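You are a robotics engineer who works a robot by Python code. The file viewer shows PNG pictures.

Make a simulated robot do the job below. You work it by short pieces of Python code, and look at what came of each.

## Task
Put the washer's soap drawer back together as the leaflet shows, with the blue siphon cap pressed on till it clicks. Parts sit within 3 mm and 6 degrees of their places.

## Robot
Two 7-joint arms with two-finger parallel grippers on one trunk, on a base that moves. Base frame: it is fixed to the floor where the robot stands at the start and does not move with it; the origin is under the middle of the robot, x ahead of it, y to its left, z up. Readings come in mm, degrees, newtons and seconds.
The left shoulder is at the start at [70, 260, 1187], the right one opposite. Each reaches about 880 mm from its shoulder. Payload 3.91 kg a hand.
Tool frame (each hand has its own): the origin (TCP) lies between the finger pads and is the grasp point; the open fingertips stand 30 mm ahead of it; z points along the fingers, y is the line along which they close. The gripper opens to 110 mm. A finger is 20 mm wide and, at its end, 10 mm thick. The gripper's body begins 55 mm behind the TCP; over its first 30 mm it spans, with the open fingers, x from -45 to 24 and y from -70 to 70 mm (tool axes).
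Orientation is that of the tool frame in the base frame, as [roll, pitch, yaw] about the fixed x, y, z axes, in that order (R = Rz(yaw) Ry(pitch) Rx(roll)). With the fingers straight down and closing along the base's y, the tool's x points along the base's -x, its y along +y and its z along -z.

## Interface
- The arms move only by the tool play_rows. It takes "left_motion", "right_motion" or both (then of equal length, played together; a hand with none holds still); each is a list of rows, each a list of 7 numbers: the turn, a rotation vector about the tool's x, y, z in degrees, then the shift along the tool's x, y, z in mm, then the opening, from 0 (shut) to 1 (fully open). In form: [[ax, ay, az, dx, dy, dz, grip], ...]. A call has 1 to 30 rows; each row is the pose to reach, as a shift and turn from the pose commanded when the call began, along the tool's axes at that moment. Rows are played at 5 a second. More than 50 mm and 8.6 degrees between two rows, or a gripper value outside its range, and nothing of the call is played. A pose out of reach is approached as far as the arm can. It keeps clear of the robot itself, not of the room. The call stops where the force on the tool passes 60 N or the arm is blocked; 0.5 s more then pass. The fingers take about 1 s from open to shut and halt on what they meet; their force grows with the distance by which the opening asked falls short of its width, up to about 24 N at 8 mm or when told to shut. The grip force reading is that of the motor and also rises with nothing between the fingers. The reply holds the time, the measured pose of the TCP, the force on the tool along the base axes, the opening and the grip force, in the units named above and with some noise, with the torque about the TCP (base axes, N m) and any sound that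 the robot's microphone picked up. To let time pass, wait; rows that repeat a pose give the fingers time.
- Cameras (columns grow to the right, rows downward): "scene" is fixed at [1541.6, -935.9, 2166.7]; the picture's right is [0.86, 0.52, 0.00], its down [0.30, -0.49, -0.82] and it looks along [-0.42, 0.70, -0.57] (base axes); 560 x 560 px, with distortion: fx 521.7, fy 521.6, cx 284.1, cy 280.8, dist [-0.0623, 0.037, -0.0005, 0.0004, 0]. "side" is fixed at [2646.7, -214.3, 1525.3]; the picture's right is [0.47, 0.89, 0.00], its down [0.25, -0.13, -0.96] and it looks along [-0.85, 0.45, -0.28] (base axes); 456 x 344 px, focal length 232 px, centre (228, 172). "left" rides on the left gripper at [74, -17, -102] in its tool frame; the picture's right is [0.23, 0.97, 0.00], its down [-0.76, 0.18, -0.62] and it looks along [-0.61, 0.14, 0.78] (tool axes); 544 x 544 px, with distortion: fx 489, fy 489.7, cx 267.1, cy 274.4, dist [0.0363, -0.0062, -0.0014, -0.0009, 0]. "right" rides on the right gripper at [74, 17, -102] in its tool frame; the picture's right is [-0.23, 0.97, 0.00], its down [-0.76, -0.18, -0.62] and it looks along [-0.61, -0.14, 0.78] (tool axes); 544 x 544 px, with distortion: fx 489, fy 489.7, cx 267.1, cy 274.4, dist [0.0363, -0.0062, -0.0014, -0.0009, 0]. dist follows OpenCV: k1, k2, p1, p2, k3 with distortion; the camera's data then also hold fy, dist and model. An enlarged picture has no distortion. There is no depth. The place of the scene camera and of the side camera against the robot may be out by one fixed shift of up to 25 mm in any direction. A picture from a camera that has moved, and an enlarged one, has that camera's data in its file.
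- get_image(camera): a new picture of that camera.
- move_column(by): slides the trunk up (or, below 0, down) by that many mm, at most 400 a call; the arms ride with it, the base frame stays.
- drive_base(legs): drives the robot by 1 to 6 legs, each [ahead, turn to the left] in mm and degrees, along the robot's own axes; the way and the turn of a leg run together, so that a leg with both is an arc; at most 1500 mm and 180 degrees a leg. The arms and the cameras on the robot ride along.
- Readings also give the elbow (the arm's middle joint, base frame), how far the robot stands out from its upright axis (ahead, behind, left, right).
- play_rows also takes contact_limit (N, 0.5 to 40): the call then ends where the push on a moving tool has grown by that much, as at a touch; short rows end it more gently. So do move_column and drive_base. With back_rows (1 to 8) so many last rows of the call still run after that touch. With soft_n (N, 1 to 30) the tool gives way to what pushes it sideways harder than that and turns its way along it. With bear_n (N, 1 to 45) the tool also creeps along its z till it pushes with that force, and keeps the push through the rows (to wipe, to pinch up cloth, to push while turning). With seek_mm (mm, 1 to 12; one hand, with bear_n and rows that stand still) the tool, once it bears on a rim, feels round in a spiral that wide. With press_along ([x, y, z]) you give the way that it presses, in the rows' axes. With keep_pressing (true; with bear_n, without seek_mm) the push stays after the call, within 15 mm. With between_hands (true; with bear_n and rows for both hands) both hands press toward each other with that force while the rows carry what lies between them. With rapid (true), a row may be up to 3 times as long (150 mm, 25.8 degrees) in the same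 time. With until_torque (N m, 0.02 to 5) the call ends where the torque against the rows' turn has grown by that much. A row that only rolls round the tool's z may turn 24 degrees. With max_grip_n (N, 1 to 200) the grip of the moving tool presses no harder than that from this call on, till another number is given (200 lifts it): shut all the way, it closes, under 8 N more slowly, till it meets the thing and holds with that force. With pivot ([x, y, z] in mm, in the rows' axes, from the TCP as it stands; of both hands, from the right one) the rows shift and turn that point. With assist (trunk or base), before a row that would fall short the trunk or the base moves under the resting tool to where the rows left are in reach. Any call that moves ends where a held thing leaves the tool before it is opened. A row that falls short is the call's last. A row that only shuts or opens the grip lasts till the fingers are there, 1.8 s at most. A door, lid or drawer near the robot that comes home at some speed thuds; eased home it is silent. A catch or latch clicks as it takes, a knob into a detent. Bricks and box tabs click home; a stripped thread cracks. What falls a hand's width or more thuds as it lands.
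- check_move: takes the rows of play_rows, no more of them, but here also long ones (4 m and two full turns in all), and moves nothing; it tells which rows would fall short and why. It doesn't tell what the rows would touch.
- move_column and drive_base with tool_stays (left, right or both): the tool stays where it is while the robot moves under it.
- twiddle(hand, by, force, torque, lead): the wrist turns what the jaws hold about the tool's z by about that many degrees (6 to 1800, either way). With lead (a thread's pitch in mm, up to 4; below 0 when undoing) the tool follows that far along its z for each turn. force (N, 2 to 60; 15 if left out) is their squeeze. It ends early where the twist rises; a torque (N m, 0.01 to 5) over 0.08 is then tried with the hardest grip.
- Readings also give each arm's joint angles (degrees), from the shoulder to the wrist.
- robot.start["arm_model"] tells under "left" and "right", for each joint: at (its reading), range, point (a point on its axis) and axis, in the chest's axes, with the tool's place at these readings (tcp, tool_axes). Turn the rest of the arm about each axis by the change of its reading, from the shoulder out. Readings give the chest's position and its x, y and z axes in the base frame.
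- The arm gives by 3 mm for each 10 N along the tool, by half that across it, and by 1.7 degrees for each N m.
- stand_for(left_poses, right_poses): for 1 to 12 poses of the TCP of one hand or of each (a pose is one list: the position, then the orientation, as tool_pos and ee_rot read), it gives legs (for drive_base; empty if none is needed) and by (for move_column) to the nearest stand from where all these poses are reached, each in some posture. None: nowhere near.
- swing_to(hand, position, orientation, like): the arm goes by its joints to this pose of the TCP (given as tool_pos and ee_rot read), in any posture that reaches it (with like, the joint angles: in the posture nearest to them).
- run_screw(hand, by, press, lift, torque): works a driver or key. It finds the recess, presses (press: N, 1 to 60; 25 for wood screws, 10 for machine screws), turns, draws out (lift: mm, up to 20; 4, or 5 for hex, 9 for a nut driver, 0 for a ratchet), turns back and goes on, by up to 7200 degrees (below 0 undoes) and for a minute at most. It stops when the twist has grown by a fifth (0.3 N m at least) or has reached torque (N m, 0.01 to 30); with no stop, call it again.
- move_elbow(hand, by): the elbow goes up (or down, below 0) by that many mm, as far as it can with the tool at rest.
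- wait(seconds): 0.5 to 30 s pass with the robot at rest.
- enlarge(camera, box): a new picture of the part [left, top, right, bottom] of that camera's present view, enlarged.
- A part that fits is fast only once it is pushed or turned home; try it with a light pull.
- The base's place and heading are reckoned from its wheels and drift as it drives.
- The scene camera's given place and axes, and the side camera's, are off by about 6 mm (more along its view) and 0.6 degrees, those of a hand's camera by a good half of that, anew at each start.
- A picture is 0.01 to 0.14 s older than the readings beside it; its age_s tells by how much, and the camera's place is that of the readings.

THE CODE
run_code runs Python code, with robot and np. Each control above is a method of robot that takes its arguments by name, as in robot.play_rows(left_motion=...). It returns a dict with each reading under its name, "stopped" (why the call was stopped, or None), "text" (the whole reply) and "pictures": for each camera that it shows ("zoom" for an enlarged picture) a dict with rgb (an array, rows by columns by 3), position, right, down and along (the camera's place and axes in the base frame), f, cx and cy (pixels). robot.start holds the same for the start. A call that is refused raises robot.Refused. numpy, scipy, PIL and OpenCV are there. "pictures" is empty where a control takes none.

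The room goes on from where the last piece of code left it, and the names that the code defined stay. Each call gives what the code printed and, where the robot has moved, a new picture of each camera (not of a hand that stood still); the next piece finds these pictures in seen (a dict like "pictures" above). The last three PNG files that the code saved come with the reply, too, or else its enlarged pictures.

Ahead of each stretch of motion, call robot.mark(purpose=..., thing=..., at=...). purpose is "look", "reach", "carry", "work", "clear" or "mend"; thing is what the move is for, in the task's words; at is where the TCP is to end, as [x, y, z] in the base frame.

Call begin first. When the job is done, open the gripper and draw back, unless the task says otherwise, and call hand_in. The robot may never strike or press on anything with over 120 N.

Request:
begin()

```text
The code runs in /workdir/runs/start0.
t: 0.0
left_tool_pos: [586.4, 239.4, 1138.0]
left_ee_rot: [180.0, 0.0, 180.0]
left_ft_force: [0.5, -0.5, -0.2]
left_wrist_torque: [0.02, -0.01, -0.02]
left_opening: 110.1
left_grasp_force: 0.0
left_joint angles: [126.7, 19.7, -119.5, 77.1, -83.6, 36.7, 140.4]
left_elbow: [372.0, 361.4, 1395.2]
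right_tool_pos: [297.7, -107.3, 1173.5]
right_ee_rot: [-179.9, -0.1, -179.9]
right_ft_force: [0.0, 0.3, 0.5]
right_wrist_torque: [-0.01, 0.01, -0.01]
right_opening: 109.8
right_grasp_force: 0.0
right_joint angles: [126.0, 17.7, -68.5, 135.6, -83.6, 46.2, -142.6]
right_elbow: [363.8, -348.8, 1414.4]
trunk travel left (down, up): [-697.0, 243.0]
robot x, y, heading: [1.3, 3.1, -0.1]
stands out: [640.0, 284.0, 445.0, 426.0]
chest position: [-0.1, -0.1, 1187.0]
chest axes: [[1.0, 0.0, -0.0002], [0.0, 1.0, 0.0], [0.0002, 0.0, 1.0]]
at 0 s; pictures: scene, right, left, side
```

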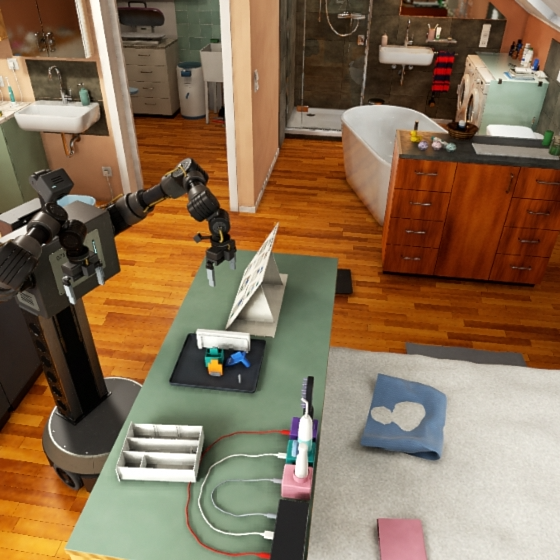

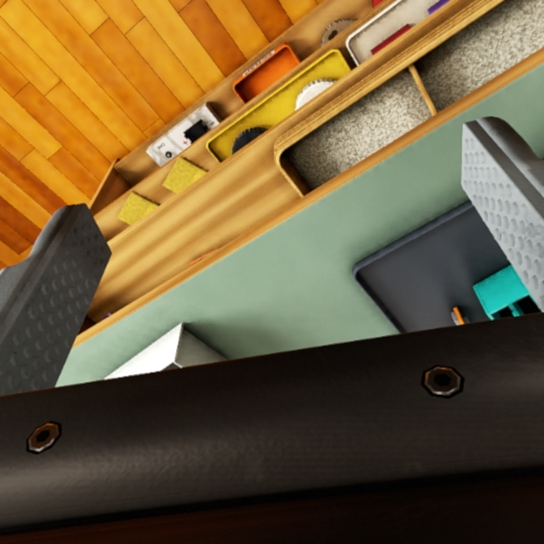

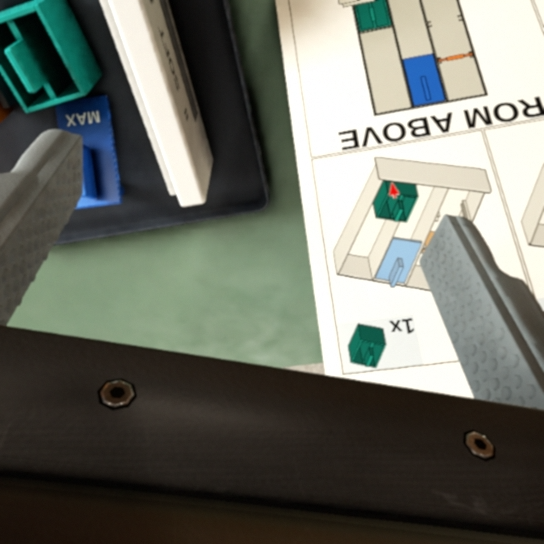

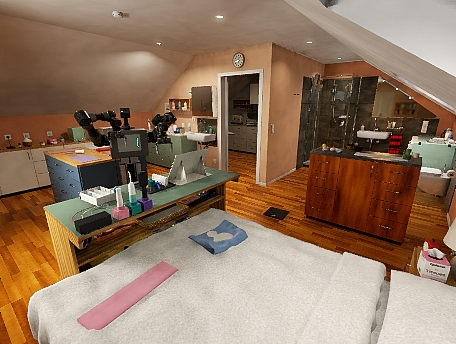

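```python
import numpy as np, cv2
from PIL import Image
print(robot.start.keys())
def save(p,name):
    Image.fromarray(np.asarray(p['rgb']).astype(np.uint8)).save(name)
Z={}
for n,b in dict(tray=[165,315,275,405],drawer=[110,405,210,495],leaf=[200,215,330,345]).items():
    r=robot.enlarge(camera='scene',box=b)
    Z[n]=r['pictures']['zoom']; save(Z[n],n+'.png')
    print({k:v for k,v in Z[n].items() if k!='rgb'},Z[n]['rgb'].shape)
print(robot.start['arm_model'])
```

```text
dict_keys(['stopped', 'text', 't', 'left_tool_pos', 'left_ee_rot', 'left_ft_force', 'left_wrist_torque', 'left_opening', 'left_grasp_force', 'left_joint angles', 'left_elbow', 'right_tool_pos', 'right_ee_rot', 'right_ft_force', 'right_wrist_torque', 'right_opening', 'right_grasp_force', 'right_joint angles', 'right_elbow', 'trunk travel left (down, up)', 'robot x, y, heading', 'stands out', 'chest position', 'chest axes', 'pictures', 'arm_model'])
{'position': array([1541.6, -935.9, 2166.7]), 'right': array([0.8559, 0.5171, 0.    ]), 'down': array([ 0.2972, -0.492 , -0.8183]), 'along': array([-0.4231,  0.7004, -0.5748]), 'f': 2636.0, 'cx': 606.0, 'cy': -122.6, 'age_s': 0.108} (560, 560, 3)
{'position': array([1541.6, -935.9, 2166.7]), 'right': array([0.8559, 0.5171, 0.    ]), 'down': array([ 0.2972, -0.492 , -0.8183]), 'along': array([-0.4231,  0.7004, -0.5748]), 'f': 2851.4, 'cx': 966.8, 'cy': -656.2, 'age_s': 0.108} (560, 560, 3)
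{'position': array([1541.6, -935.9, 2166.7]), 'right': array([0.8559, 0.5171, 0.    ]), 'down': array([ 0.2972, -0.492 , -0.8183]), 'along': array([-0.4231,  0.7004, -0.5748]), 'f': 2240.6, 'cx': 362.3, 'cy': 283.3, 'age_s': 0.108} (560, 560, 3)
{'left': {'at': [126.68, 19.7, -119.48, 77.14, -83.65, 36.66, 140.42], 'range': [[-66.0, 170.0], [-23.0, 147.0], [-147.0, 147.0], [2.0, 144.0], [-84.0, 84.0], [-115.0, 115.0], [-172.0, 172.0]], 'point': [[69.8, 187.8, 0.1], [69.8, 260.1, 0.1], [155.5, 298.4, 63.9], [371.9, 362.3, 206.1], [549.8, 210.1, 204.1], [585.5, 239.6, 141.9], [585.5, 239.6, 86.9]], 'axis': [[0.0, -1.0, 0.0], [-0.5975, 0.0, 0.8019], [-0.7549, -0.3371, -0.5625], [0.3871, 0.4633, -0.7972], [-0.6182, -0.5111, -0.5972], [-0.6371, 0.7708, -0.0002], [-0.0002, 0.0001, 1.0]], 'slides': [False, False, False, False, False, False, False], 'tcp': [585.5, 239.6, -48.1], 'tool_axes': [[-1.0, 0.0, -0.0002], [0.0, 1.0, -0.0001], [0.0002, -0.0001, -1.0]]}, 'right': {'at': [126.02, 17.73, -68.53, 135.57, -83.65, 46.25, -142.59], 'range': [[-66.0, 170.0], [-23.0, 147.0], [-147.0, 147.0], [2.0, 144.0], [-84.0, 84.0], [-115.0, 115.0], [-172.0, 172.0]], 'point': [[69.8, -187.8, 0.1], [69.8, -260.2, 0.1], [157.2, -294.8, 63.7], [361.7, -347.9, 226.4], [253.3, -140.4, 231.2], [297.8, -106.4, 177.6], [297.8, -106.3, 122.6]], 'axis': [[0.0, -1.0, 0.0], [0.5883, 0.0, -0.8087], [0.7703, -0.3045, 0.5603], [-0.6376, -0.3486, 0.687], [0.5492, 0.4198, 0.7226], [-0.6075, 0.7943, 0.0003], [0.0002, 0.0005, -1.0]], 'slides': [False, False, False, False, False, False, False], 'tcp': [297.9, -106.3, -12.4], 'tool_axes': [[-1.0, 0.0, -0.0002], [0.0, 1.0, 0.0005], [0.0002, 0.0005, -1.0]]}}
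at 0 s; pictures: tray.png, drawer.png, leaf.png
```

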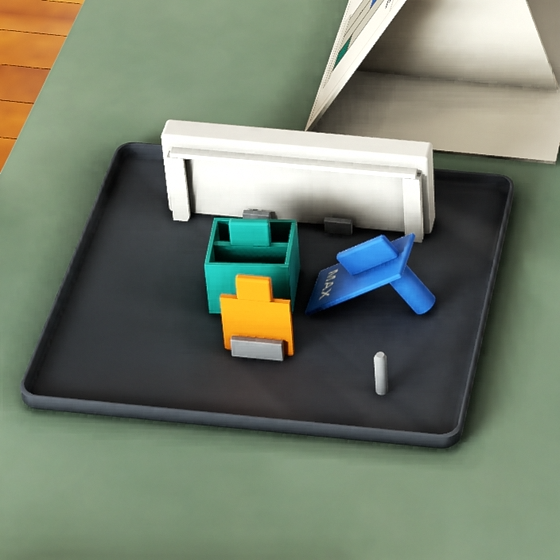

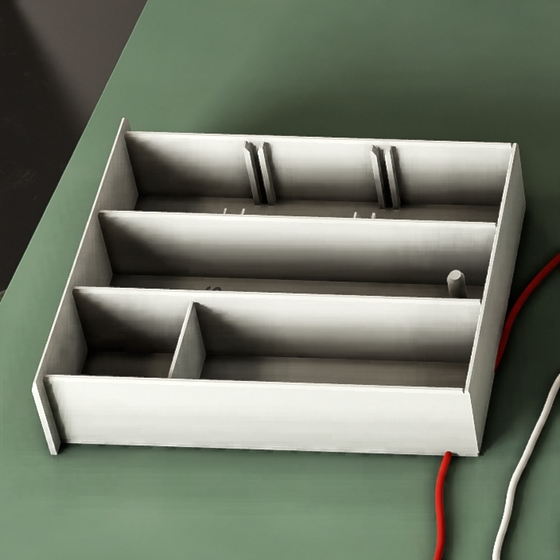

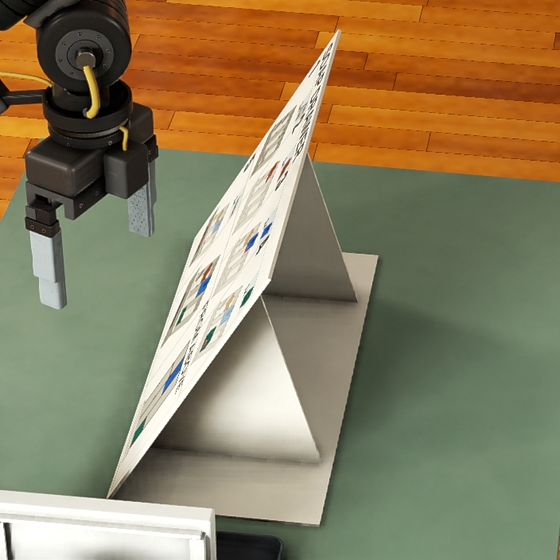

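```python
from scipy.spatial.transform import Rotation as Rot
P0=robot.start['pictures']
for k,p in P0.items():
    print(k,{a:b for a,b in p.items() if a!='rgb'})
def save(p,name,rot=False,scale=1):
    im=np.asarray(p['rgb']).astype(np.uint8)
    if rot: im=im[::-1,::-1]
    im=Image.fromarray(np.ascontiguousarray(im))
    if scale!=1: im=im.resize((int(im.width*scale),int(im.height*scale)),Image.LANCZOS)
    im.save(name)
r=robot.enlarge(camera='left',box=[272,0,544,272]); Z['l1']=r['pictures']['zoom']; save(Z['l1'],'a.png',True)
r=robot.enlarge(camera='left',box=[290,140,544,394]); Z['l2']=r['pictures']['zoom']; save(Z['l2'],'b.png',True)
r=robot.enlarge(camera='left',box=[0,0,272,272]); Z['l3']=r['pictures']['zoom']; save(Z['l3'],'c.png')
```

```text
scene {'position': array([1541.6, -935.9, 2166.7]), 'right': array([0.8559, 0.5171, 0.    ]), 'down': array([ 0.2972, -0.492 , -0.8183]), 'along': array([-0.4231,  0.7004, -0.5748]), 'f': 521.7, 'cx': 284.1, 'cy': 280.8, 'fy': 521.6, 'dist': array([-0.0623,  0.037 , -0.0005,  0.0004,  0.    ]), 'model': 'radial', 'age_s': 0.108}
right {'position': array([ 225.7,  -88.5, 1276.4]), 'right': array([2.267e-01, 9.739e-01, 4.000e-04]), 'down': array([ 0.7619, -0.1776,  0.6229]), 'along': array([ 0.6068, -0.1409, -0.7823]), 'f': 489.0, 'cx': 267.1, 'cy': 274.4, 'fy': 489.7, 'dist': array([ 0.0363, -0.0062, -0.0014, -0.0009,  0.    ]), 'model': 'radial', 'age_s': 0.105}
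left {'position': array([ 511.4,  222.3, 1238.4]), 'right': array([-0.228 ,  0.9737, -0.0012]), 'down': array([0.7613, 0.179 , 0.6232]), 'along': array([ 0.607 ,  0.1412, -0.7821]), 'f': 489.0, 'cx': 267.1, 'cy': 274.4, 'fy': 489.7, 'dist': array([ 0.0363, -0.0062, -0.0014, -0.0009,  0.    ]), 'model': 'radial', 'age_s': 0.114}
side {'position': array([2646.7, -214.3, 1525.3]), 'right': array([0.4651, 0.8853, 0.    ]), 'down': array([ 0.2521, -0.1324, -0.9586]), 'along': array([-0.8486,  0.4458, -0.2848]), 'f': 232.3, 'cx': 228.0, 'cy': 172.0, 'age_s': 0.091}
at 0 s; pictures: a.png, b.png, c.png
```

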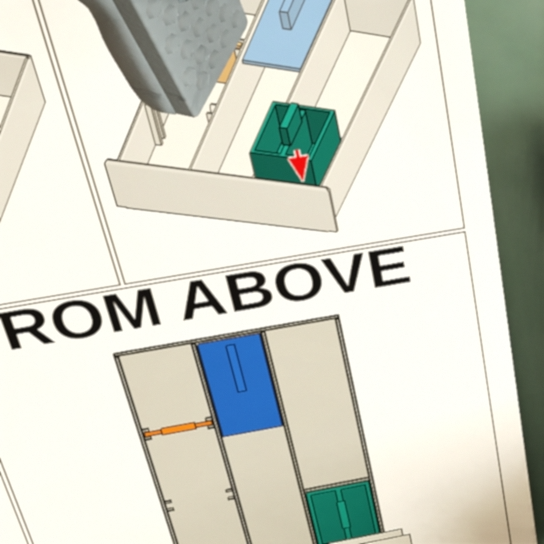

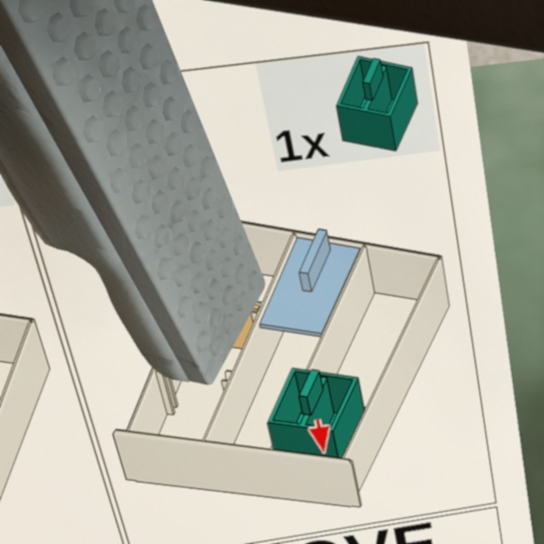

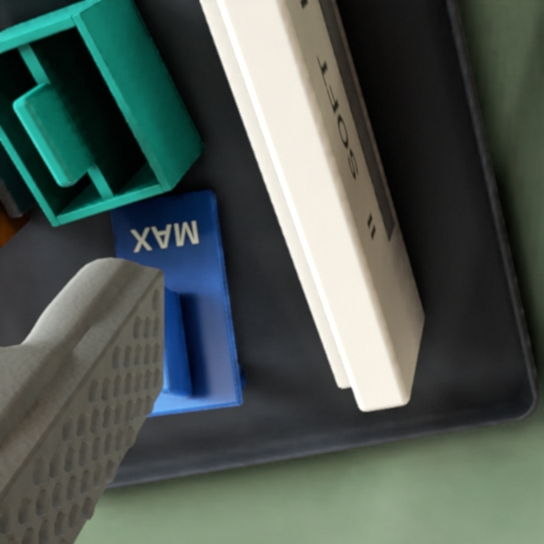

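```python
def Kd(p):
    K=np.array([[p['f'],0,p['cx']],[0,p.get('fy',p['f']),p['cy']],[0,0,1.]])
    d=np.array(p['dist'],float) if 'dist' in p else np.zeros(5)
    return K,d
def Rc(p):
    M=np.array([p['right'],p['down'],p['along']],float)
    U,_,Vt=np.linalg.svd(M); return U@Vt
def ray(p,uv):
    K,d=Kd(p)
    x=cv2.undistortPoints(np.array([[uv]],float),K,d)[0,0]
    v=Rc(p).T@np.array([x[0],x[1],1.]); return np.array(p['position'],float),v/np.linalg.norm(v)
def onz(p,uv,z):
    o,v=ray(p,uv); return o+v*(z-o[2])/v[2]
def proj(p,X):
    K,d=Kd(p); X=np.atleast_2d(np.array(X,float))
    Xc=(X-np.array(p['position']))@Rc(p).T
    return cv2.projectPoints(Xc,np.zeros(3),np.zeros(3),K,d)[0][:,0]
def tri(*obs):
    A=np.zeros((3,3));b=np.zeros(3);rs=[]
    for p,uv in obs:
        o,v=ray(p,uv);M=np.eye(3)-np.outer(v,v);A+=M;b+=M@o;rs.append((o,M))
    X=np.linalg.solve(A,b)
    return X.round(1),[round(float(np.linalg.norm(M@(X-o))),1) for o,M in rs]
np.set_printoptions(suppress=True,precision=2)
# panel top corner (+x end) front/back
print(tri((Z['tray'],(431,143)),(Z['l3'],(408,404))))
print(tri((Z['tray'],(428,157)),(Z['l3'],(362,411))))
# teal top corners
print(tri((Z['tray'],(297,221)),(Z['l3'],(166,187))))
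print(tri((Z['tray'],(289,265)),(Z['l3'],(54,225))))
# blue corners
print(tri((Z['tray'],(415,234)),(Z['l3'],(243,404))))
print(tri((Z['tray'],(320,271)),(Z['l3'],(215,191))))
# tray corner
print(tri((Z['tray'],(512,179)),(Z['l3'],(532,412))))
print(tri((Z['tray'],(122,145)),(P0['right'],(355,268))))
```

```text
(array([696.4, 220.2, 932.8]), [1.2, 1.2])
(array([703.2, 205.2, 933.4]), [2.0, 2.0])
(array([646.6, 128. , 907.8]), [0.7, 0.7])
(array([668.3,  90.4, 907.1]), [1.2, 1.2])
(array([724.8, 158. , 908.7]), [0.6, 0.6])
(array([661.1, 132.7, 863.8]), [1.9, 1.9])
(array([727. , 273.6, 870.6]), [3.3, 3.3])
(array([529.8,  -9.2, 965.8]), [76.2, 76.2])
at 0 s; pictures: none, as the robot has not moved
```

```python
print(tri((Z['tray'],(24,398)),(P0['right'],(355,268))))
zt=858
for n,uv in dict(bl=(109,497),base_fr=(319,526),base_bk=(378,255)).items(): print('leaf',n,onz(Z['leaf'],uv,zt))
for n,uv in dict(fr=(54,454),back=(478,456),side0=(62,443)).items(): print('drawer',n,onz(Z['drawer'],uv,zt))
for h in (45,50,55,60):
    print(h,[onz(Z['drawer'],uv,zt+h) for uv in [(470,391),(516,144),(130,132),(46,376)]])
for n,uv in dict(a=(24,403),b=(452,446),c=(512,185),d=(122,148)).items(): print('tray',n,onz(Z['tray'],uv,zt))
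for z in (1030,1050,1070): print([onz(Z['leaf'],uv,z) for uv in [(270,279),(339,31)]])
r=robot.enlarge(camera='side',box=[140,135,220,195]); Z['s1']=r['pictures']['zoom']; save(Z['s1'],'a.png')
r=robot.enlarge(camera='scene',box=[195,322,257,384]); Z['t2']=r['pictures']['zoom']; save(Z['t2'],'b.png',scale=1.6)
r=robot.enlarge(camera='right',box=[400,200,544,344]); Z['r1']=r['pictures']['zoom']; save(Z['r1'],'c.png',True)
```

```text
(array([560.6, -69.2, 861.4]), [0.2, 0.2])
leaf bl [556.25 256.88 858.  ]
leaf base_fr [737.81 320.88 858.  ]
leaf base_bk [565.79 710.77 858.  ]
drawer fr [ 689.92 -433.    858.  ]
drawer back [ 877.1  -321.27  858.  ]
drawer side0 [ 688.75 -426.29  858.  ]
45 [array([ 873.02, -315.66,  903.  ]), array([ 795.36, -180.95,  903.  ]), array([ 607.37, -284.87,  903.  ]), array([ 682.8 , -420.39,  903.  ])]
50 [array([ 875.67, -318.11,  908.  ]), array([ 798.31, -183.94,  908.  ]), array([ 611.07, -287.45,  908.  ]), array([ 686.19, -422.43,  908.  ])]
55 [array([ 878.31, -320.57,  913.  ]), array([ 801.26, -186.93,  913.  ]), array([ 614.77, -290.02,  913.  ]), array([ 689.59, -424.47,  913.  ])]
60 [array([ 880.96, -323.02,  918.  ]), array([ 804.22, -189.91,  918.  ]), array([ 618.46, -292.6 ,  918.  ]), array([ 692.99, -426.51,  918.  ])]
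tray a [561.19 -70.24 858.  ]
tray b [829.13  46.64 858.  ]
tray c [723.59 283.5  858.  ]
tray d [449.48 166.51 858.  ]
[array([ 631.5 ,  412.61, 1030.  ]), array([ 445.32,  831.41, 1030.  ])]
[array([ 647.51,  388.88, 1050.  ]), array([ 464.61,  800.32, 1050.  ])]
[array([ 663.53,  365.16, 1070.  ]), array([ 483.9 ,  769.22, 1070.  ])]
at 0 s; pictures: a.png, b.png, c.png
```

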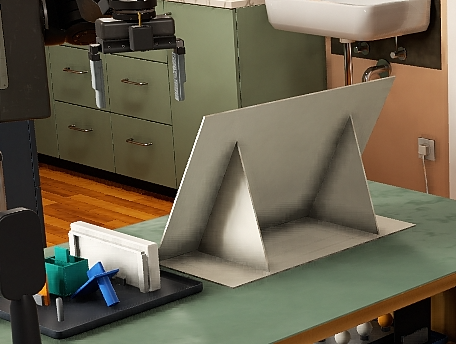

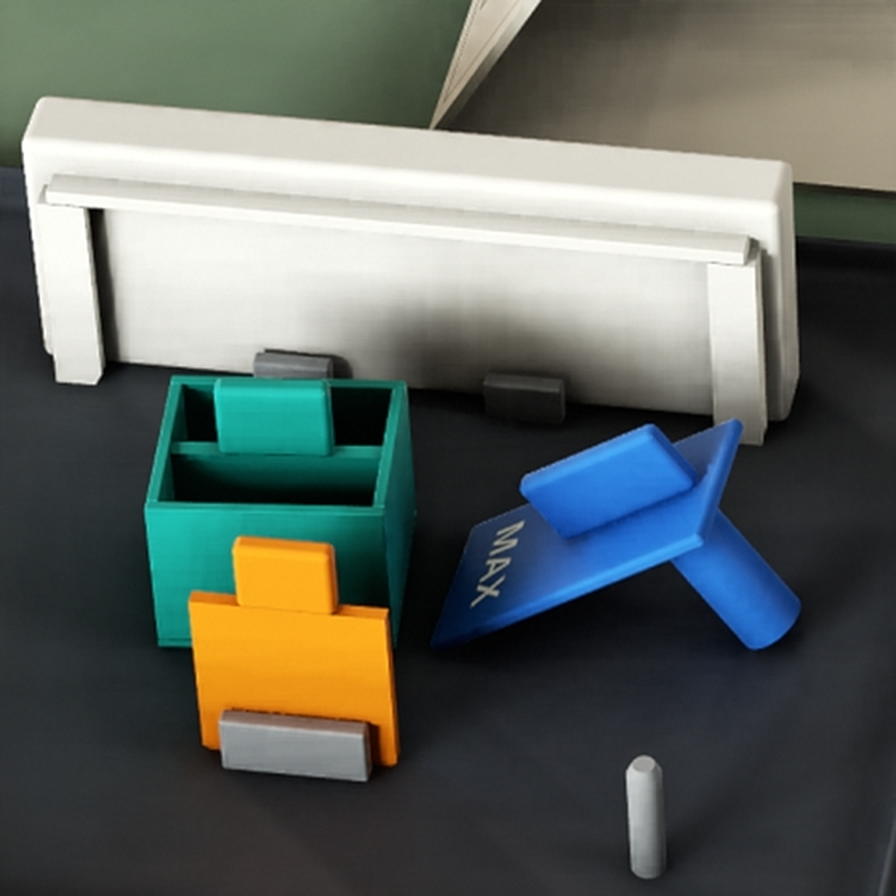

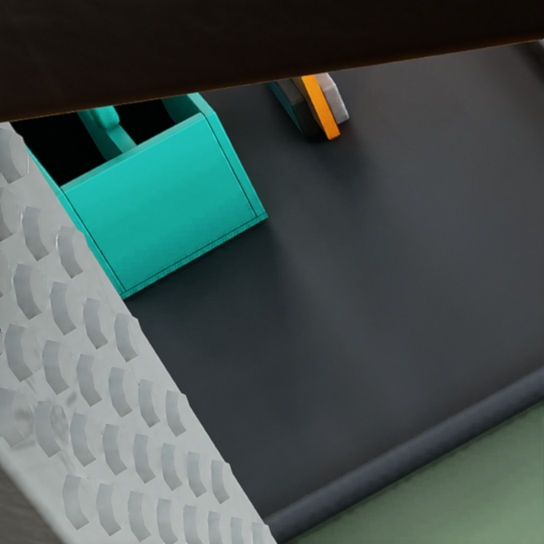

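```python
A,_=tri((Z['leaf'],(270,279)),(Z['s1'],(204,116))); print(A,_)
B,_=tri((Z['leaf'],(339,31)),(Z['s1'],(395,77))); print(B,_)
C,_=tri((Z['leaf'],(109,497)),(Z['s1'],(159,257))); print(C,_)
for uv in [(66,548),(207,250),(338,259),(312,556)]: print('table',onz(P0['scene'],uv,858))
L=[];Rr=[]
for i in range(8):
    r=robot.get_image(camera='left'); 
    print(r.get('t'),r.get('left_tool_pos'),r.get('left_ee_rot'),r['pictures']['left']['position'],r['pictures']['left']['along'])
print(r.keys()); print(r['text'])
```

```text
[ 696.7  308.3 1102.2] [12.0, 12.0]
[ 522.4  697.9 1100. ] [13.4, 13.4]
[550.2 257.1 840.7] [11.5, 11.5]
table [ 715.6  -646.83  858.  ]
table [130.98 687.37 858.  ]
table [701.37 938.92 858.  ]
table [1260.84 -335.81  858.  ]
None None None [ 511.4  222.3 1238.4] [ 0.61  0.14 -0.78]
None None None [ 511.4  222.3 1238.4] [ 0.61  0.14 -0.78]
None None None [ 511.4  222.3 1238.4] [ 0.61  0.14 -0.78]
None None None [ 511.4  222.3 1238.4] [ 0.61  0.14 -0.78]
None None None [ 511.4  222.3 1238.4] [ 0.61  0.14 -0.78]
None None None [ 511.4  222.3 1238.4] [ 0.61  0.14 -0.78]
None None None [ 511.4  222.3 1238.4] [ 0.61  0.14 -0.78]
None None None [ 511.4  222.3 1238.4] [ 0.61  0.14 -0.78]
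dict_keys(['stopped', 'text', 'taken', 'pictures'])
taken
at 0 s; pictures: none, as the robot has not moved
```

```python
from scipy.optimize import least_squares
AM=robot.start['arm_model']
def Rz(a): return Rot.from_euler('z',a,degrees=True).as_matrix()
def Ry(a): return Rot.from_euler('y',a,degrees=True).as_matrix()
def Rx(a): return Rot.from_euler('x',a,degrees=True).as_matrix()
DOWN=np.diag([-1.,1,-1])
def Rt(psi,tilt=0): return Rz(psi)@Ry(-tilt)@DOWN   # tilt>0: fingers point forward
def eul(R): return Rot.from_matrix(R).as_euler('xyz',degrees=True)
def Re(e): return Rot.from_euler('xyz',e,degrees=True).as_matrix()
def rod(a,t):
    K=np.array([[0,-a[2],a[1]],[a[2],0,-a[0]],[-a[1],a[0],0]]);return np.eye(3)+np.sin(t)*K+(1-np.cos(t))*K@K
def fk(h,q,full=False):
    m=AM[h];R=np.eye(3);t=np.zeros(3);pts=[];axs=[]
    for i in range(7):
        a=np.array(m['axis'][i]);a=a/np.linalg.norm(a);p=np.array(m['point'][i])
        pts.append(R@p+t);axs.append(R@a)
        Ri=rod(a,np.radians(q[i]-m['at'][i])); t=t+R@(p-Ri@p);R=R@Ri
    P=R@np.array(m['tcp'])+t;RR=R@np.array(m['tool_axes']).T
    return (P,RR,pts,axs) if full else (P,RR)
def ik(h,P,R,q0,it=80):
    rg=np.array(AM[h]['range']);q=np.array(q0,float);mid=rg.mean(1);hw=(rg[:,1]-rg[:,0])/2
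    for k in range(it):
        p,r,pts,axs=fk(h,q,True)
        e=np.r_[(P-p)/300,cv2.Rodrigues(R@r.T)[0].ravel()]
        J=np.array([np.r_[np.cross(a,p-c)/300,a] for a,c in zip(axs,pts)]).T
        Ji=J.T@np.linalg.inv(J@J.T+1e-3*np.eye(6))
        dq=Ji@e
        if k<it-15: dq+= (np.eye(7)-Ji@J)@(-0.25*((q-mid)/hw)**5)
        n=np.abs(dq).max(); 
        if n>0.3: dq*=0.3/n
        q=np.clip(q+np.degrees(dq),rg[:,0],rg[:,1])
    return q,np.linalg.norm(e),min((q-rg[:,0]).min(),(rg[:,1]-q).min())
def tochest(base,P,R):
    x,y,hd,z=base; return Rz(-hd)@(np.array(P,float)-[x,y,z]),Rz(-hd)@R
poses=dict(div_pick=([665,55,915],25,0),div_place=([733,-252,920],-61,0),div_place2=([733,-252,920],119,0),cap_pick=([700,130,910],20,35),cap_place=([820,-265,925],29,0),
 teal_pick=([640,100,920],30,0),teal_place=([700,-390,920],29,0),pan_pick=([630,180,925],24,0),pan_place=([640,-362,925],119,0),pan_pick2=([630,180,925],-156,0),pan_place2=([640,-362,925],-61,0))
rng=np.random.default_rng(0)
def best(h,base,P,psi,tilt,n=6):
    Pc,Rc_=tochest(base,P,Rt(psi,tilt));rg=np.array(AM[h]['range']);out=[]
    for s in range(n):
        q0=AM[h]['at'] if s==0 else rng.uniform(rg[:,0],rg[:,1])
        q,e,mg=ik(h,Pc,Rc_,q0)
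        if e<2e-3: out.append((round(mg),q.round().tolist(),s))
    return out
import time;t0=time.time()
base=(60,15,28,1187)
for n,(P,psi,t) in poses.items(): print(n,best('right',base,P,psi,t))
print(time.time()-t0)
print(robot.stand_for(right_poses=[list(map(float,P))+list(eul(Rt(psi,t))) for P,psi,t in poses.values()]))
```

```text
div_pick []
div_place [(7, [110.0, 66.0, -121.0, 91.0, -77.0, 8.0, -158.0], 0), (14, [-47.0, 133.0, 4.0, 97.0, -36.0, 23.0, -142.0], 1), (7, [110.0, 66.0, -121.0, 91.0, -77.0, 8.0, -158.0], 2), (7, [110.0, 66.0, -121.0, 91.0, -77.0, 8.0, -158.0], 3), (21, [106.0, 7.0, 114.0, 93.0, 63.0, 15.0, -101.0], 5)]
div_place2 [(5, [107.0, 67.0, -117.0, 90.0, -79.0, 7.0, 21.0], 1), (5, [107.0, 67.0, -117.0, 90.0, -79.0, 7.0, 21.0], 2), (18, [-48.0, 128.0, 12.0, 96.0, -46.0, 20.0, 34.0], 3), (22, [107.0, 7.0, 115.0, 93.0, 62.0, 15.0, 78.0], 5)]
cap_pick [(12, [34.0, 12.0, -32.0, 106.0, 26.0, -103.0, 13.0], 3), (2, [89.0, 27.0, -99.0, 101.0, -76.0, -37.0, 170.0], 4)]
cap_place [(4, [97.0, 17.0, 105.0, 57.0, 80.0, 15.0, -166.0], 1), (6, [115.0, 24.0, 141.0, 72.0, 34.0, 38.0, 164.0], 4), (6, [103.0, 55.0, -118.0, 58.0, -78.0, 16.0, 92.0], 5)]
teal_pick []
teal_place [(26, [117.0, 27.0, 120.0, 94.0, 45.0, 21.0, 146.0], 3), (32, [-29.0, 115.0, -6.0, 93.0, -52.0, 20.0, 104.0], 5)]
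pan_pick []
pan_place [(26, [112.0, 18.0, 110.0, 109.0, 58.0, 11.0, 52.0], 1), (26, [112.0, 18.0, 110.0, 109.0, 58.0, 11.0, 52.0], 4), (28, [113.0, 19.0, 111.0, 109.0, 56.0, 11.0, 52.0], 5)]
pan_pick2 [(16, [104.0, 10.0, -116.0, 82.0, -68.0, 17.0, -15.0], 0), (16, [104.0, 10.0, -116.0, 82.0, -68.0, 17.0, -15.0], 4)]
pan_place2 []
2.269688367843628
{'stopped': None, 'text': 'legs: [[75.0, 0.0], [0.0, 30.0]]\nby: 0.0', 'legs': [[75.0, 0.0], [0.0, 30.0]], 'by': 0.0, 'pictures': {}}
at 0 s; pictures: scene, side
```

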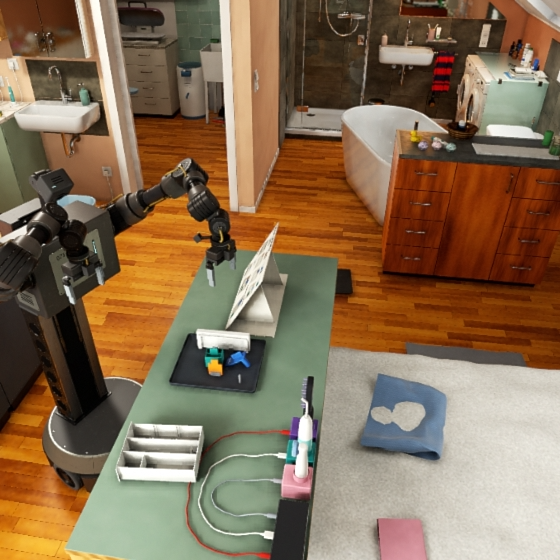

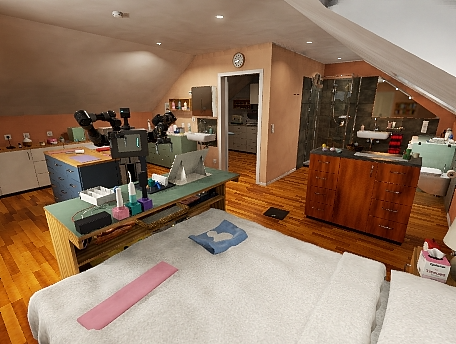

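```python
seq=[('divp',[665,55,915],-155,0),('divu',[665,55,1020],-155,0),('divh',[733,-252,1020],-241,0),('divl',[733,-252,920],-241,0),
('caph',[650,110,1010],-160,35),('capp',[700,130,910],-160,35),('capo',[820,-265,1000],-151,0),('capl',[820,-265,925],-151,0),
('tealp',[640,100,920],-150,0),('tealh',[700,-390,1000],-151,0),('teall',[700,-390,920],-151,0),('panp',[630,180,925],-156,0),('panu',[630,180,1020],-156,0),('panh',[640,-362,1020],-61,0),('panl',[640,-362,925],-61,0)]
def run(h,base,seq,verbose=False):
    q=np.array(AM[h]['at']);Pc,_=fk(h,q);P=Rz(base[2])@Pc+[base[0],base[1],base[3]];psi=base[2];tl=0;res=[]
    for n,P1,ps1,t1 in seq:
        N=max(2,int(abs(ps1-psi)/40)+1)
        for s in np.linspace(0,1,N+1)[1:]:
            a,b=tochest(base,P+(np.array(P1)-P)*s,Rz(24)@Ry(-(tl+(t1-tl)*s))@Rz(psi+(ps1-psi)*s-24)@DOWN)
            q,e,mg=ik(h,a,b,q,it=25)
        P=np.array(P1,float);psi=ps1;tl=t1;res.append((n,round(mg) if e<3e-3 else -round(e*300)))
        if verbose: print(n,q.round(),round(e,4),fk(h,q,True)[2][3].round())
    return res
def uv2xy(u,v): return (Rz(23.7)@[u,v,0])[:2]
for u,v,hd,z in [(65,-10,30,1187),(65,-10,30,1300),(65,-130,24,1187),(65,-130,24,1280),(65,-200,24,1280),(65,-130,45,1280),(65,-200,45,1280)]:
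    x,y=uv2xy(u,v); print((u,v,hd,z),[m for n,m in run('right',(x,y,hd,z),seq)])
x,y=uv2xy(65,-130);run('right',(x,y,24,1280),seq,True);
```

```text
(65, -10, 30, 1187) [14, 12, -3, 4, 13, 18, 0, 6, 14, -145, -36, 15, 15, -316, -36]
(65, -10, 30, 1300) [17, 14, 4, 15, 13, 27, 7, 15, 15, 1, 17, 14, 15, -26, 4]
(65, -130, 24, 1187) [16, 16, 7, 11, 16, 17, 6, 10, 16, -3, 3, 9, 8, -4, 3]
(65, -130, 24, 1280) [17, 16, 10, 15, 14, 22, 10, 14, 15, 4, 13, 7, 9, 2, 12]
(65, -200, 24, 1280) [16, 15, 12, 16, 13, 17, 11, 15, 11, 7, 13, -98, -67, 7, 12]
(65, -130, 45, 1280) [16, 13, -52, 12, 10, 15, -8, 11, 15, 10, 31, 13, 15, 8, 17]
(65, -200, 45, 1280) [17, 15, -7, 12, 11, 14, 1, 12, 16, 2, 21, 14, 15, -18, 7]
divp [  90.    7. -113.   76.  -67.    6.  -21.] 0.0 [ 449. -276.  -12.]
divu [ 104.    7. -115.   84.  -68.   16.  -15.] 0.0 [ 441. -281.   78.]
divh [ 108.   51. -118.  103.  -74.    8.   45.] 0.0 [ 321. -537.   66.]
divl [  90.   51. -111.   96.  -69.   -2.   40.] 0.0 [ 332. -534.   -9.]
caph [ 101.    1. -115.  101.  -70.  -28.   13.] 0.0 [ 444. -240.   60.]
capp [  80.    5. -104.   79.  -62.  -40.  -16.] 0.0 [ 443. -262.  -71.]
capo [ 101.   45. -116.   76.  -74.   12.  -64.] 0.0 [ 355. -508.   41.]
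capl [  90.   44. -111.   71.  -70.    7.  -67.] 0.0 [ 361. -503.  -12.]
tealp [  90.   -0. -112.   71.  -69.    7.  -24.] 0.0 [ 448. -230.  -14.]
tealh [ 107.   72. -115.  108.  -80.    2.  -60.] 0.0 [ 209. -612.   28.]
teall [  87.   71. -106.  103.  -71.   -5.  -64.] 0.0 [ 219. -609.  -16.]
panp [  88.  -16. -115.   45.  -71.   16.  -26.] 0.0 [ 425. -128.  -25.]
panu [ 101.  -14. -117.   56.  -70.   26.  -18.] 0.0 [ 425. -139.   56.]
panh [ 113.   73. -118.  125.  -82.    2. -135.] 0.0 [ 199. -615.   40.]
panl [  89.   72. -109.  118.  -72.  -10. -140.] 0.0 [ 212. -612.  -13.]
at 0 s; pictures: none, as the robot has not moved
```

```python
from scipy.interpolate import PchipInterpolator, CubicSpline
TU=Rz(23.7)
for uv in [(40,372),(2,420)]: print('cab',TU.T@onz(P0['scene'],uv,0))
for z in (0,100,200,300): print(z,[TU.T@onz(P0['right'],uv,z) for uv in [(117,160),(322,2),(92,203)]])
def rv(R): return np.degrees(Rot.from_matrix(R).as_rotvec())
def Rv(v): return Rot.from_rotvec(np.radians(v)).as_matrix()
cmd={h:[np.array(AM[h]['tcp'])+[0,0,1187.],DOWN.copy(),1.0] for h in ('left','right')}
last=robot.start
def sync(r,hs=('left','right')):
    for h in hs: cmd[h][0]=np.array(r[h+'_tool_pos'],float);cmd[h][1]=Re(r[h+'_ee_rot'])
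def torows(h,poses):
    P,R,g=cmd[h]
    return [[*map(float,rv(R.T@r)),*map(float,R.T@(p-P)),float(np.clip(gg,0,1))] for p,r,gg in poses]
def path(h,wps,v=40,w=8.0,nmin=2,blend=40):
    """wps: list of (P,R or None,grip or None); corner-rounded, eased path"""
    pts=[list(cmd[h])]
    for p,r,g in wps: pts.append([np.array(p,float),pts[-1][1] if r is None else r,pts[-1][2] if g is None else g])
    D=[]
    for a,b in zip(pts,pts[1:]):
        d=rv(a[1].T@b[1]);T=max(np.linalg.norm(b[0]-a[0])/v,np.linalg.norm(d)/w,0.05);n=max(2,int(T*40))
        for s in np.arange(n)/n: D.append((a[0]+(b[0]-a[0])*s,a[1]@Rv(d*s),a[2]+(b[2]-a[2])*s))
    D.append(tuple(pts[-1]))
    X=np.array([d[0] for d in D]);k=int(blend/v*40)
    if len(pts)>2 and k>0:
        X=np.array([X[i-min(k,i,len(X)-1-i):i+min(k,i,len(X)-1-i)+1].mean(0) for i in range(len(X))])
    T=len(D)/40;N=max(nmin,int(np.ceil(T+min(2,T))))
    vel=np.array([min(1,(i+1)/3,(N-i)/3) for i in range(N)]);s=np.cumsum(vel)/vel.sum()*(len(D)-1)
    out=[]
    for x in s:
        i=min(int(x),len(D)-2);f=x-i
        out.append((X[i]*(1-f)+X[i+1]*f,D[i][1]@Rv(rv(D[i][1].T@D[i+1][1])*f),D[i][2]*(1-f)+D[i+1][2]*f))
    return out
LOG=[]
def rep(r,h):
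    P=np.array(r[h+'_tool_pos']);R=Re(r[h+'_ee_rot'])
    print(h,'t',r['t'],'stop:',r['stopped'],'pos',P,'err',P-cmd[h][0],'roterr',rv(R@cmd[h][1].T),'F',r[h+'_ft_force'],'T',r[h+'_wrist_torque'],'open',r[h+'_opening'],r[h+'_grasp_force'],'q',r[h+'_joint angles'])
    for l in r['text'].split('\n'):
        if not l.startswith(('left_','right_','t:','trunk','robot x','stands','chest')): print('   >',l)
def play(h,poses,**kw):
    global last
    for i in range(0,len(poses),30):
        ch=poses[i:i+30]
        r=robot.play_rows(**{h+'_motion':torows(h,ch)},**kw);last=r
        if r['stopped']:
            sync(r,[h]);cmd[h][2]=ch[-1][2];break
        cmd[h]=list(ch[-1])
    LOG.append((h,[np.copy(c) for c in cmd[h]],r));rep(r,h);return r
def go(h,wps,v=40,w=8.0,nmin=2,blend=40,**kw): return play(h,path(h,wps,v,w,nmin,blend),**kw)
# predicted view of the leaflet from the planned stand
def campose(h,P,R):
    p=P0[h];R0=DOWN;Pm=np.array(AM[h]['tcp'])+[0,0,1187.]
    q=dict(p);M=R@R0.T;q['position']=P+M@(p['position']-Pm)
    for k in('right','down','along'):q[k]=M@p[k]
    return q
bx,by=uv2xy(65,-120);B3=np.array([bx,by,100.])
leaf=np.array([[556,257,858],[697,308,1100],[522,698,1100],[385,647,858.]])
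for Pl,tl,ps in [([365,350,1230],12,-13),([340,350,1260],10,-13),([360,345,1280],8,-13)]:
    Rl=Ry(-tl)@Rz(ps)@DOWN
    print(proj(campose('left',Rz(24)@Pl+B3,Rz(24)@Rl),leaf).round().tolist(), robot.check_move(left_motion=torows('left',path('left',[(Pl,Rl,1)])))['text'])
```

```text
cab [-660.02  475.76    0.  ]
cab [-682.54  112.32    0.  ]
0 [array([ 406.68, -871.7 ,    0.  ]), array([ 422.74, -201.72,    0.  ]), array([  456.7 , -1034.65,     0.  ])]
100 [array([ 388.22, -816.86,  100.  ]), array([ 403.03, -199.37,  100.  ]), array([ 434.32, -967.05,  100.  ])]
200 [array([ 369.76, -762.03,  200.  ]), array([ 383.31, -197.02,  200.  ]), array([ 411.95, -899.45,  200.  ])]
300 [array([ 351.31, -707.19,  300.  ]), array([ 363.6 , -194.68,  300.  ]), array([ 389.57, -831.84,  300.  ])]
[[74.0, 54.0], [50.0, 303.0], [449.0, 303.0], [445.0, 58.0]] every row is in reach
[[89.0, 79.0], [65.0, 308.0], [437.0, 308.0], [432.0, 82.0]] left hand would fall short: row 10 (row 10: joint 1, 5 at its end (1 is at the shoulder); short by 15.0 mm and 1.0 degrees; another posture of the arm reaches the last pose; with assist the robot looks for a place from which the rows are in reach)
[[95.0, 72.0], [68.0, 297.0], [442.0, 297.0], [434.0, 76.0]] left hand would fall short: row 10 (row 10: joint 1, 5 at its end (1 is at the shoulder); short by 13.0 mm and 1.0 degrees; another posture of the arm reaches the last pose; with assist the robot looks for a place from which the rows are in reach)
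at 0 s; pictures: scene, side
```

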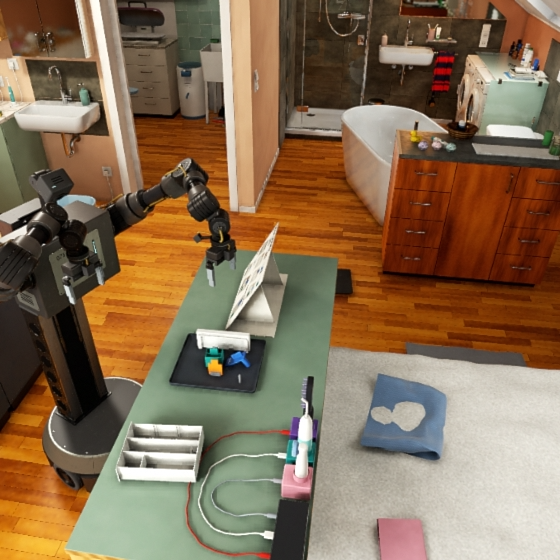

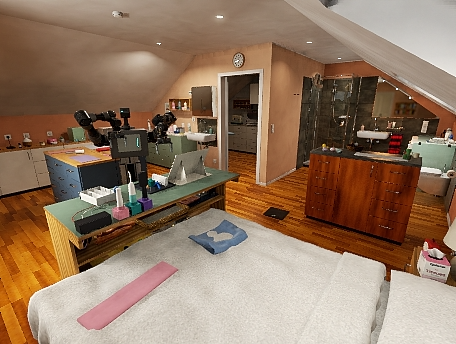

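```python
Pl=np.array([365,350,1225.]);Rl=Ry(-15)@Rz(-13)@DOWN
robot.mark(purpose='look',thing='leaflet',at=Pl.tolist())
r=go('left',[(Pl,Rl,1)])
robot.mark(purpose='reach',thing='soap drawer parts',at=(Rz(24)@cmd['right'][0]+B3).tolist())
r=robot.move_column(by=100);print(r['stopped'])
a=np.degrees(np.arctan2(by,bx));d=float(np.hypot(bx,by))
r=robot.drive_base(legs=[[0,float(a)],[d,0],[0,float(24-a)]]);print(r['text']);last=r;sync(r)
```

```text
left t 2.4 stop: None pos [ 366.3  346.6 1223.1] err [ 1.3 -3.4 -1.9] roterr [ 0.   -0.2   0.06] F [-1.1, -0.7, -0.2] T [-0.03, 0.04, -0.03] open 110.1 0.1 q [165.3, 51.9, -120.1, 132.2, -82.1, 38.6, 150.3]
   > left joints allow a turn about the tool's z of: [320.0, -20.0]
None
t: 10.4
left_tool_pos: [319.0, 374.4, 1323.9]
left_ee_rot: [176.5, 14.7, -171.7]
left_ft_force: [0.2, 0.4, 0.4]
left_wrist_torque: [0.03, 0.0, 0.01]
left_opening: 110.1
left_grasp_force: 0.1
left_joint angles: [165.0, 51.9, -119.7, 132.0, -82.5, 38.8, 150.2]
left_elbow: [46.5, 476.5, 1531.6]
right_tool_pos: [424.0, -71.4, 1274.3]
right_ee_rot: [180.0, -0.1, -158.3]
right_ft_force: [0.0, -0.3, -0.6]
right_wrist_torque: [-0.03, -0.01, -0.02]
right_opening: 109.8
right_grasp_force: 0.0
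right_joint angles: [126.1, 17.8, -68.6, 135.6, -83.5, 46.3, -142.5]
right_elbow: [572.4, -271.7, 1515.2]
trunk travel left (down, up): [-797.0, 143.0]
robot x, y, heading: [109.5, -86.3, 21.5]
stands out: [445.0, 284.0, 619.0, 426.0]
chest position: [107.1, -84.4, 1287.1]
chest axes: [[0.9289, 0.3704, -0.0001], [-0.3704, 0.9289, -0.0005], [-0.0001, 0.0005, 1.0]]
at 10 s; pictures: scene, right, left, side
```

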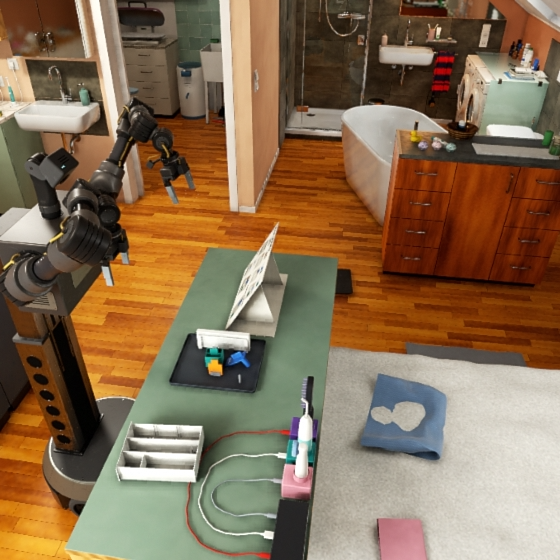

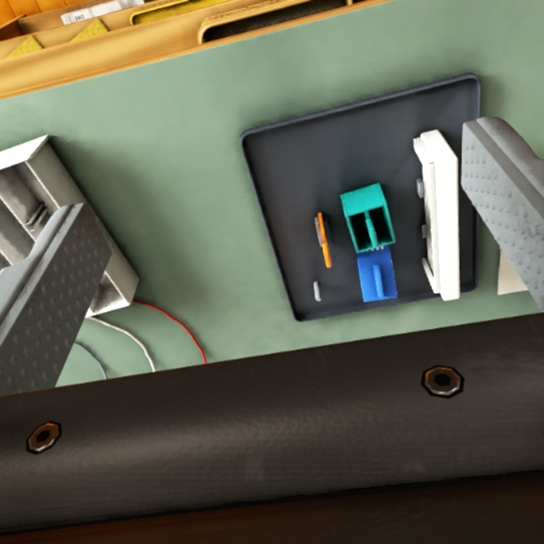

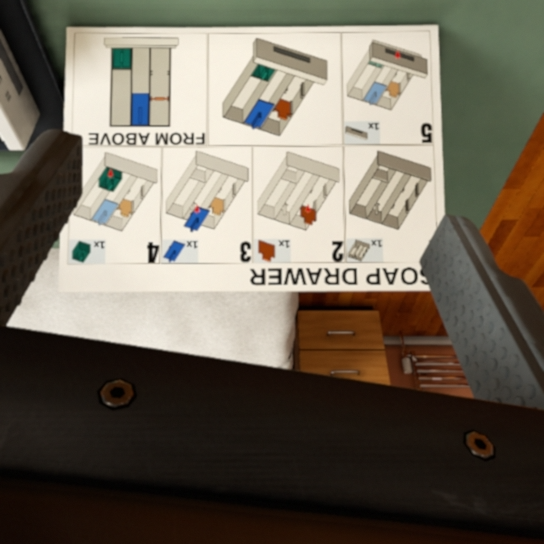

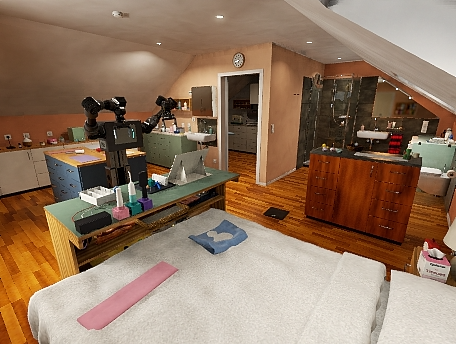

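```python
P1=dict(seen)
def zoom(cam,box,key=None):
    p=robot.enlarge(camera=cam,box=[int(round(b)) for b in box])['pictures']['zoom']
    if key: Z[key]=p
    return p
def mont(ps,name,rot=False):
    ims=[np.asarray(p['rgb']).astype(np.uint8) for p in ps]
    if rot: ims=[i[::-1,::-1] for i in ims]
    H=max(i.shape[0] for i in ims);ims=[np.pad(i,((0,H-i.shape[0]),(0,0),(0,0))) for i in ims]
    Image.fromarray(np.hstack(ims)).save(name)
mont([zoom('left',b) for b in ([325,142,450,267],[235,142,360,267],[145,142,270,267])],'a.png',True)
mont([zoom('left',b) for b in ([55,142,180,267],[325,25,450,150])],'b.png',True)
mont([zoom('left',b) for b in ([212,25,340,153],[78,25,206,153])],'c.png',True)
```

```text
at 10 s; pictures: a.png, b.png, c.png
```

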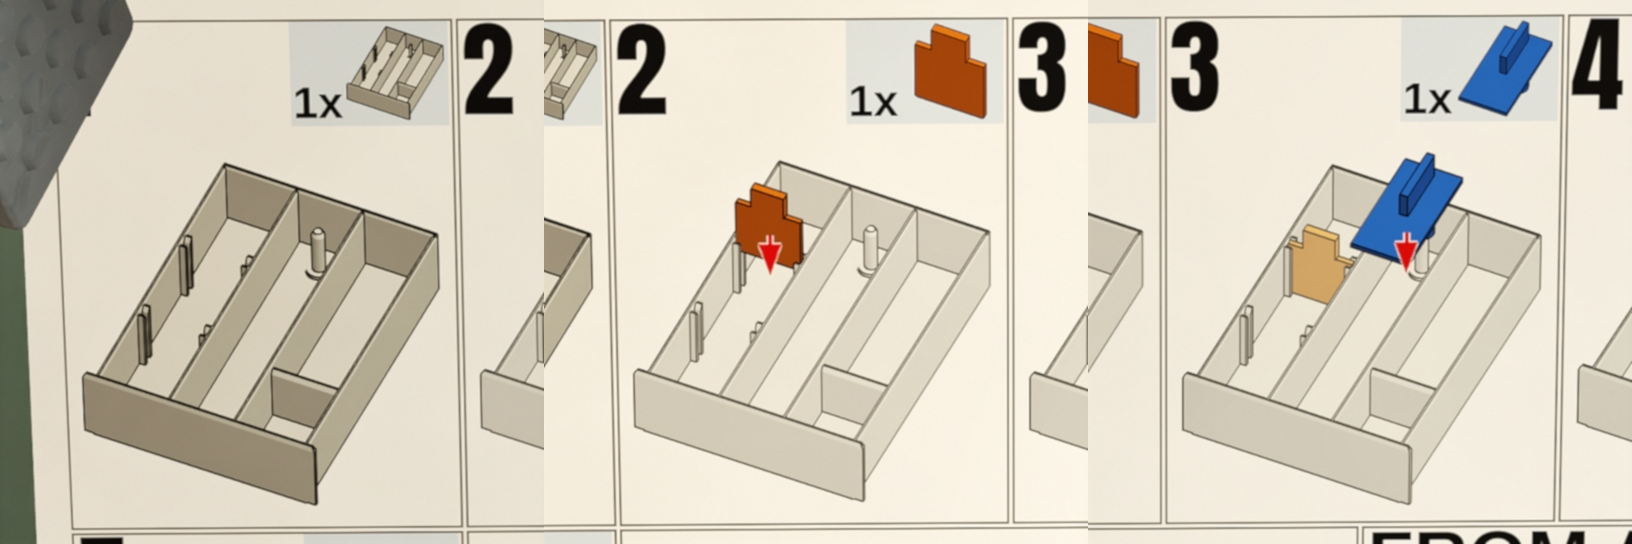

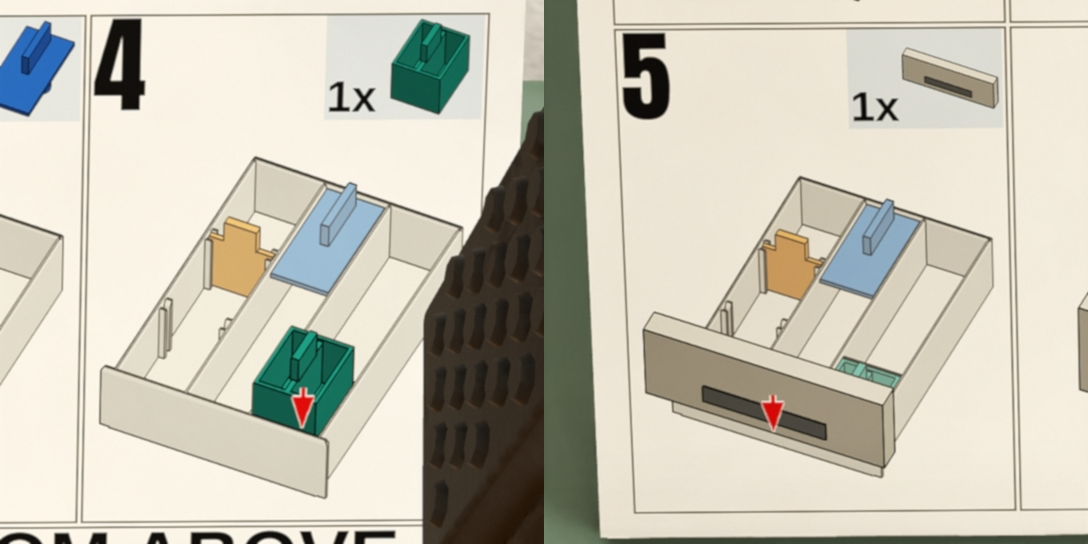

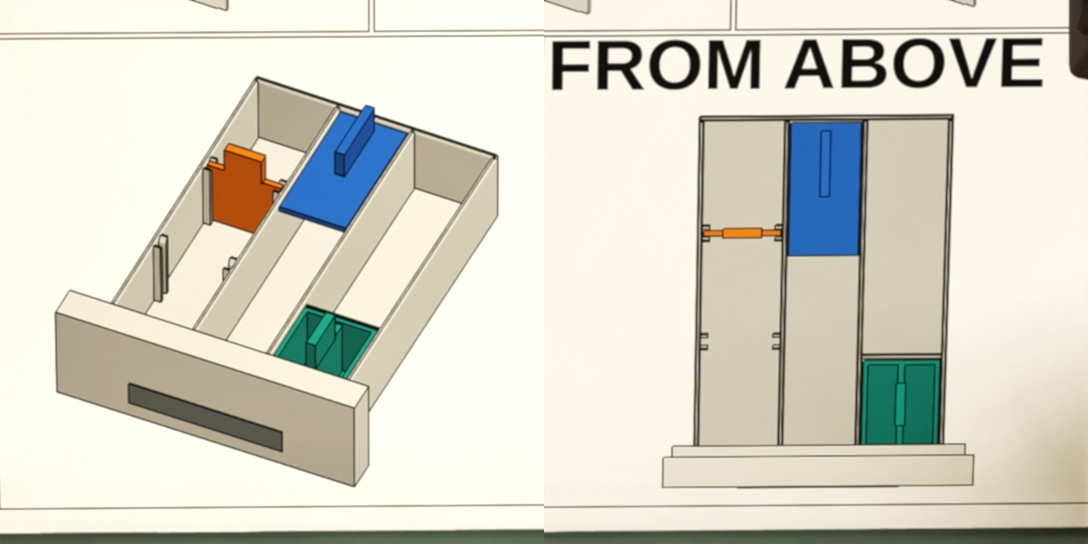

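```python
POSE={}
def zoom(cam,box,key=None):
    p=robot.enlarge(camera=cam,box=[int(round(b)) for b in box])['pictures']['zoom']
    p['cam']=cam;p['r']=last;p['cmd']=[np.copy(c) for c in cmd['right']]
    if key: Z[key]=p
    return p
save(zoom('right',[295,178,425,308],'r2'),'a.png',scale=2)
save(zoom('right',[350,122,534,306],'r2p'),'b.png',scale=2)
save(zoom('left',[92,32,192,132],'top'),'c.png',True,scale=2)
p=P1['right'];Pm=np.array(last['right_tool_pos']);Rm=Re(last['right_ee_rot'])
print(Rm.T@(p['position']-Pm),(Rc(p)@Rm).round(4).tolist())
p=P0['right'];Pm=np.array(robot.start['right_tool_pos']);Rm=Re(robot.start['right_ee_rot'])
print(Rm.T@(p['position']-Pm),(Rc(p)@Rm).round(4).tolist())
```

```text
[  73.48   15.93 -101.37] [[-0.2289, 0.9734, 0.0003], [-0.7598, -0.1785, -0.6252], [-0.6085, -0.1434, 0.7805]]
[  72.15   18.75 -102.81] [[-0.2284, 0.9736, -0.0025], [-0.7605, -0.18, -0.6239], [-0.6079, -0.1406, 0.7815]]
at 10 s; pictures: a.png, b.png, c.png
```

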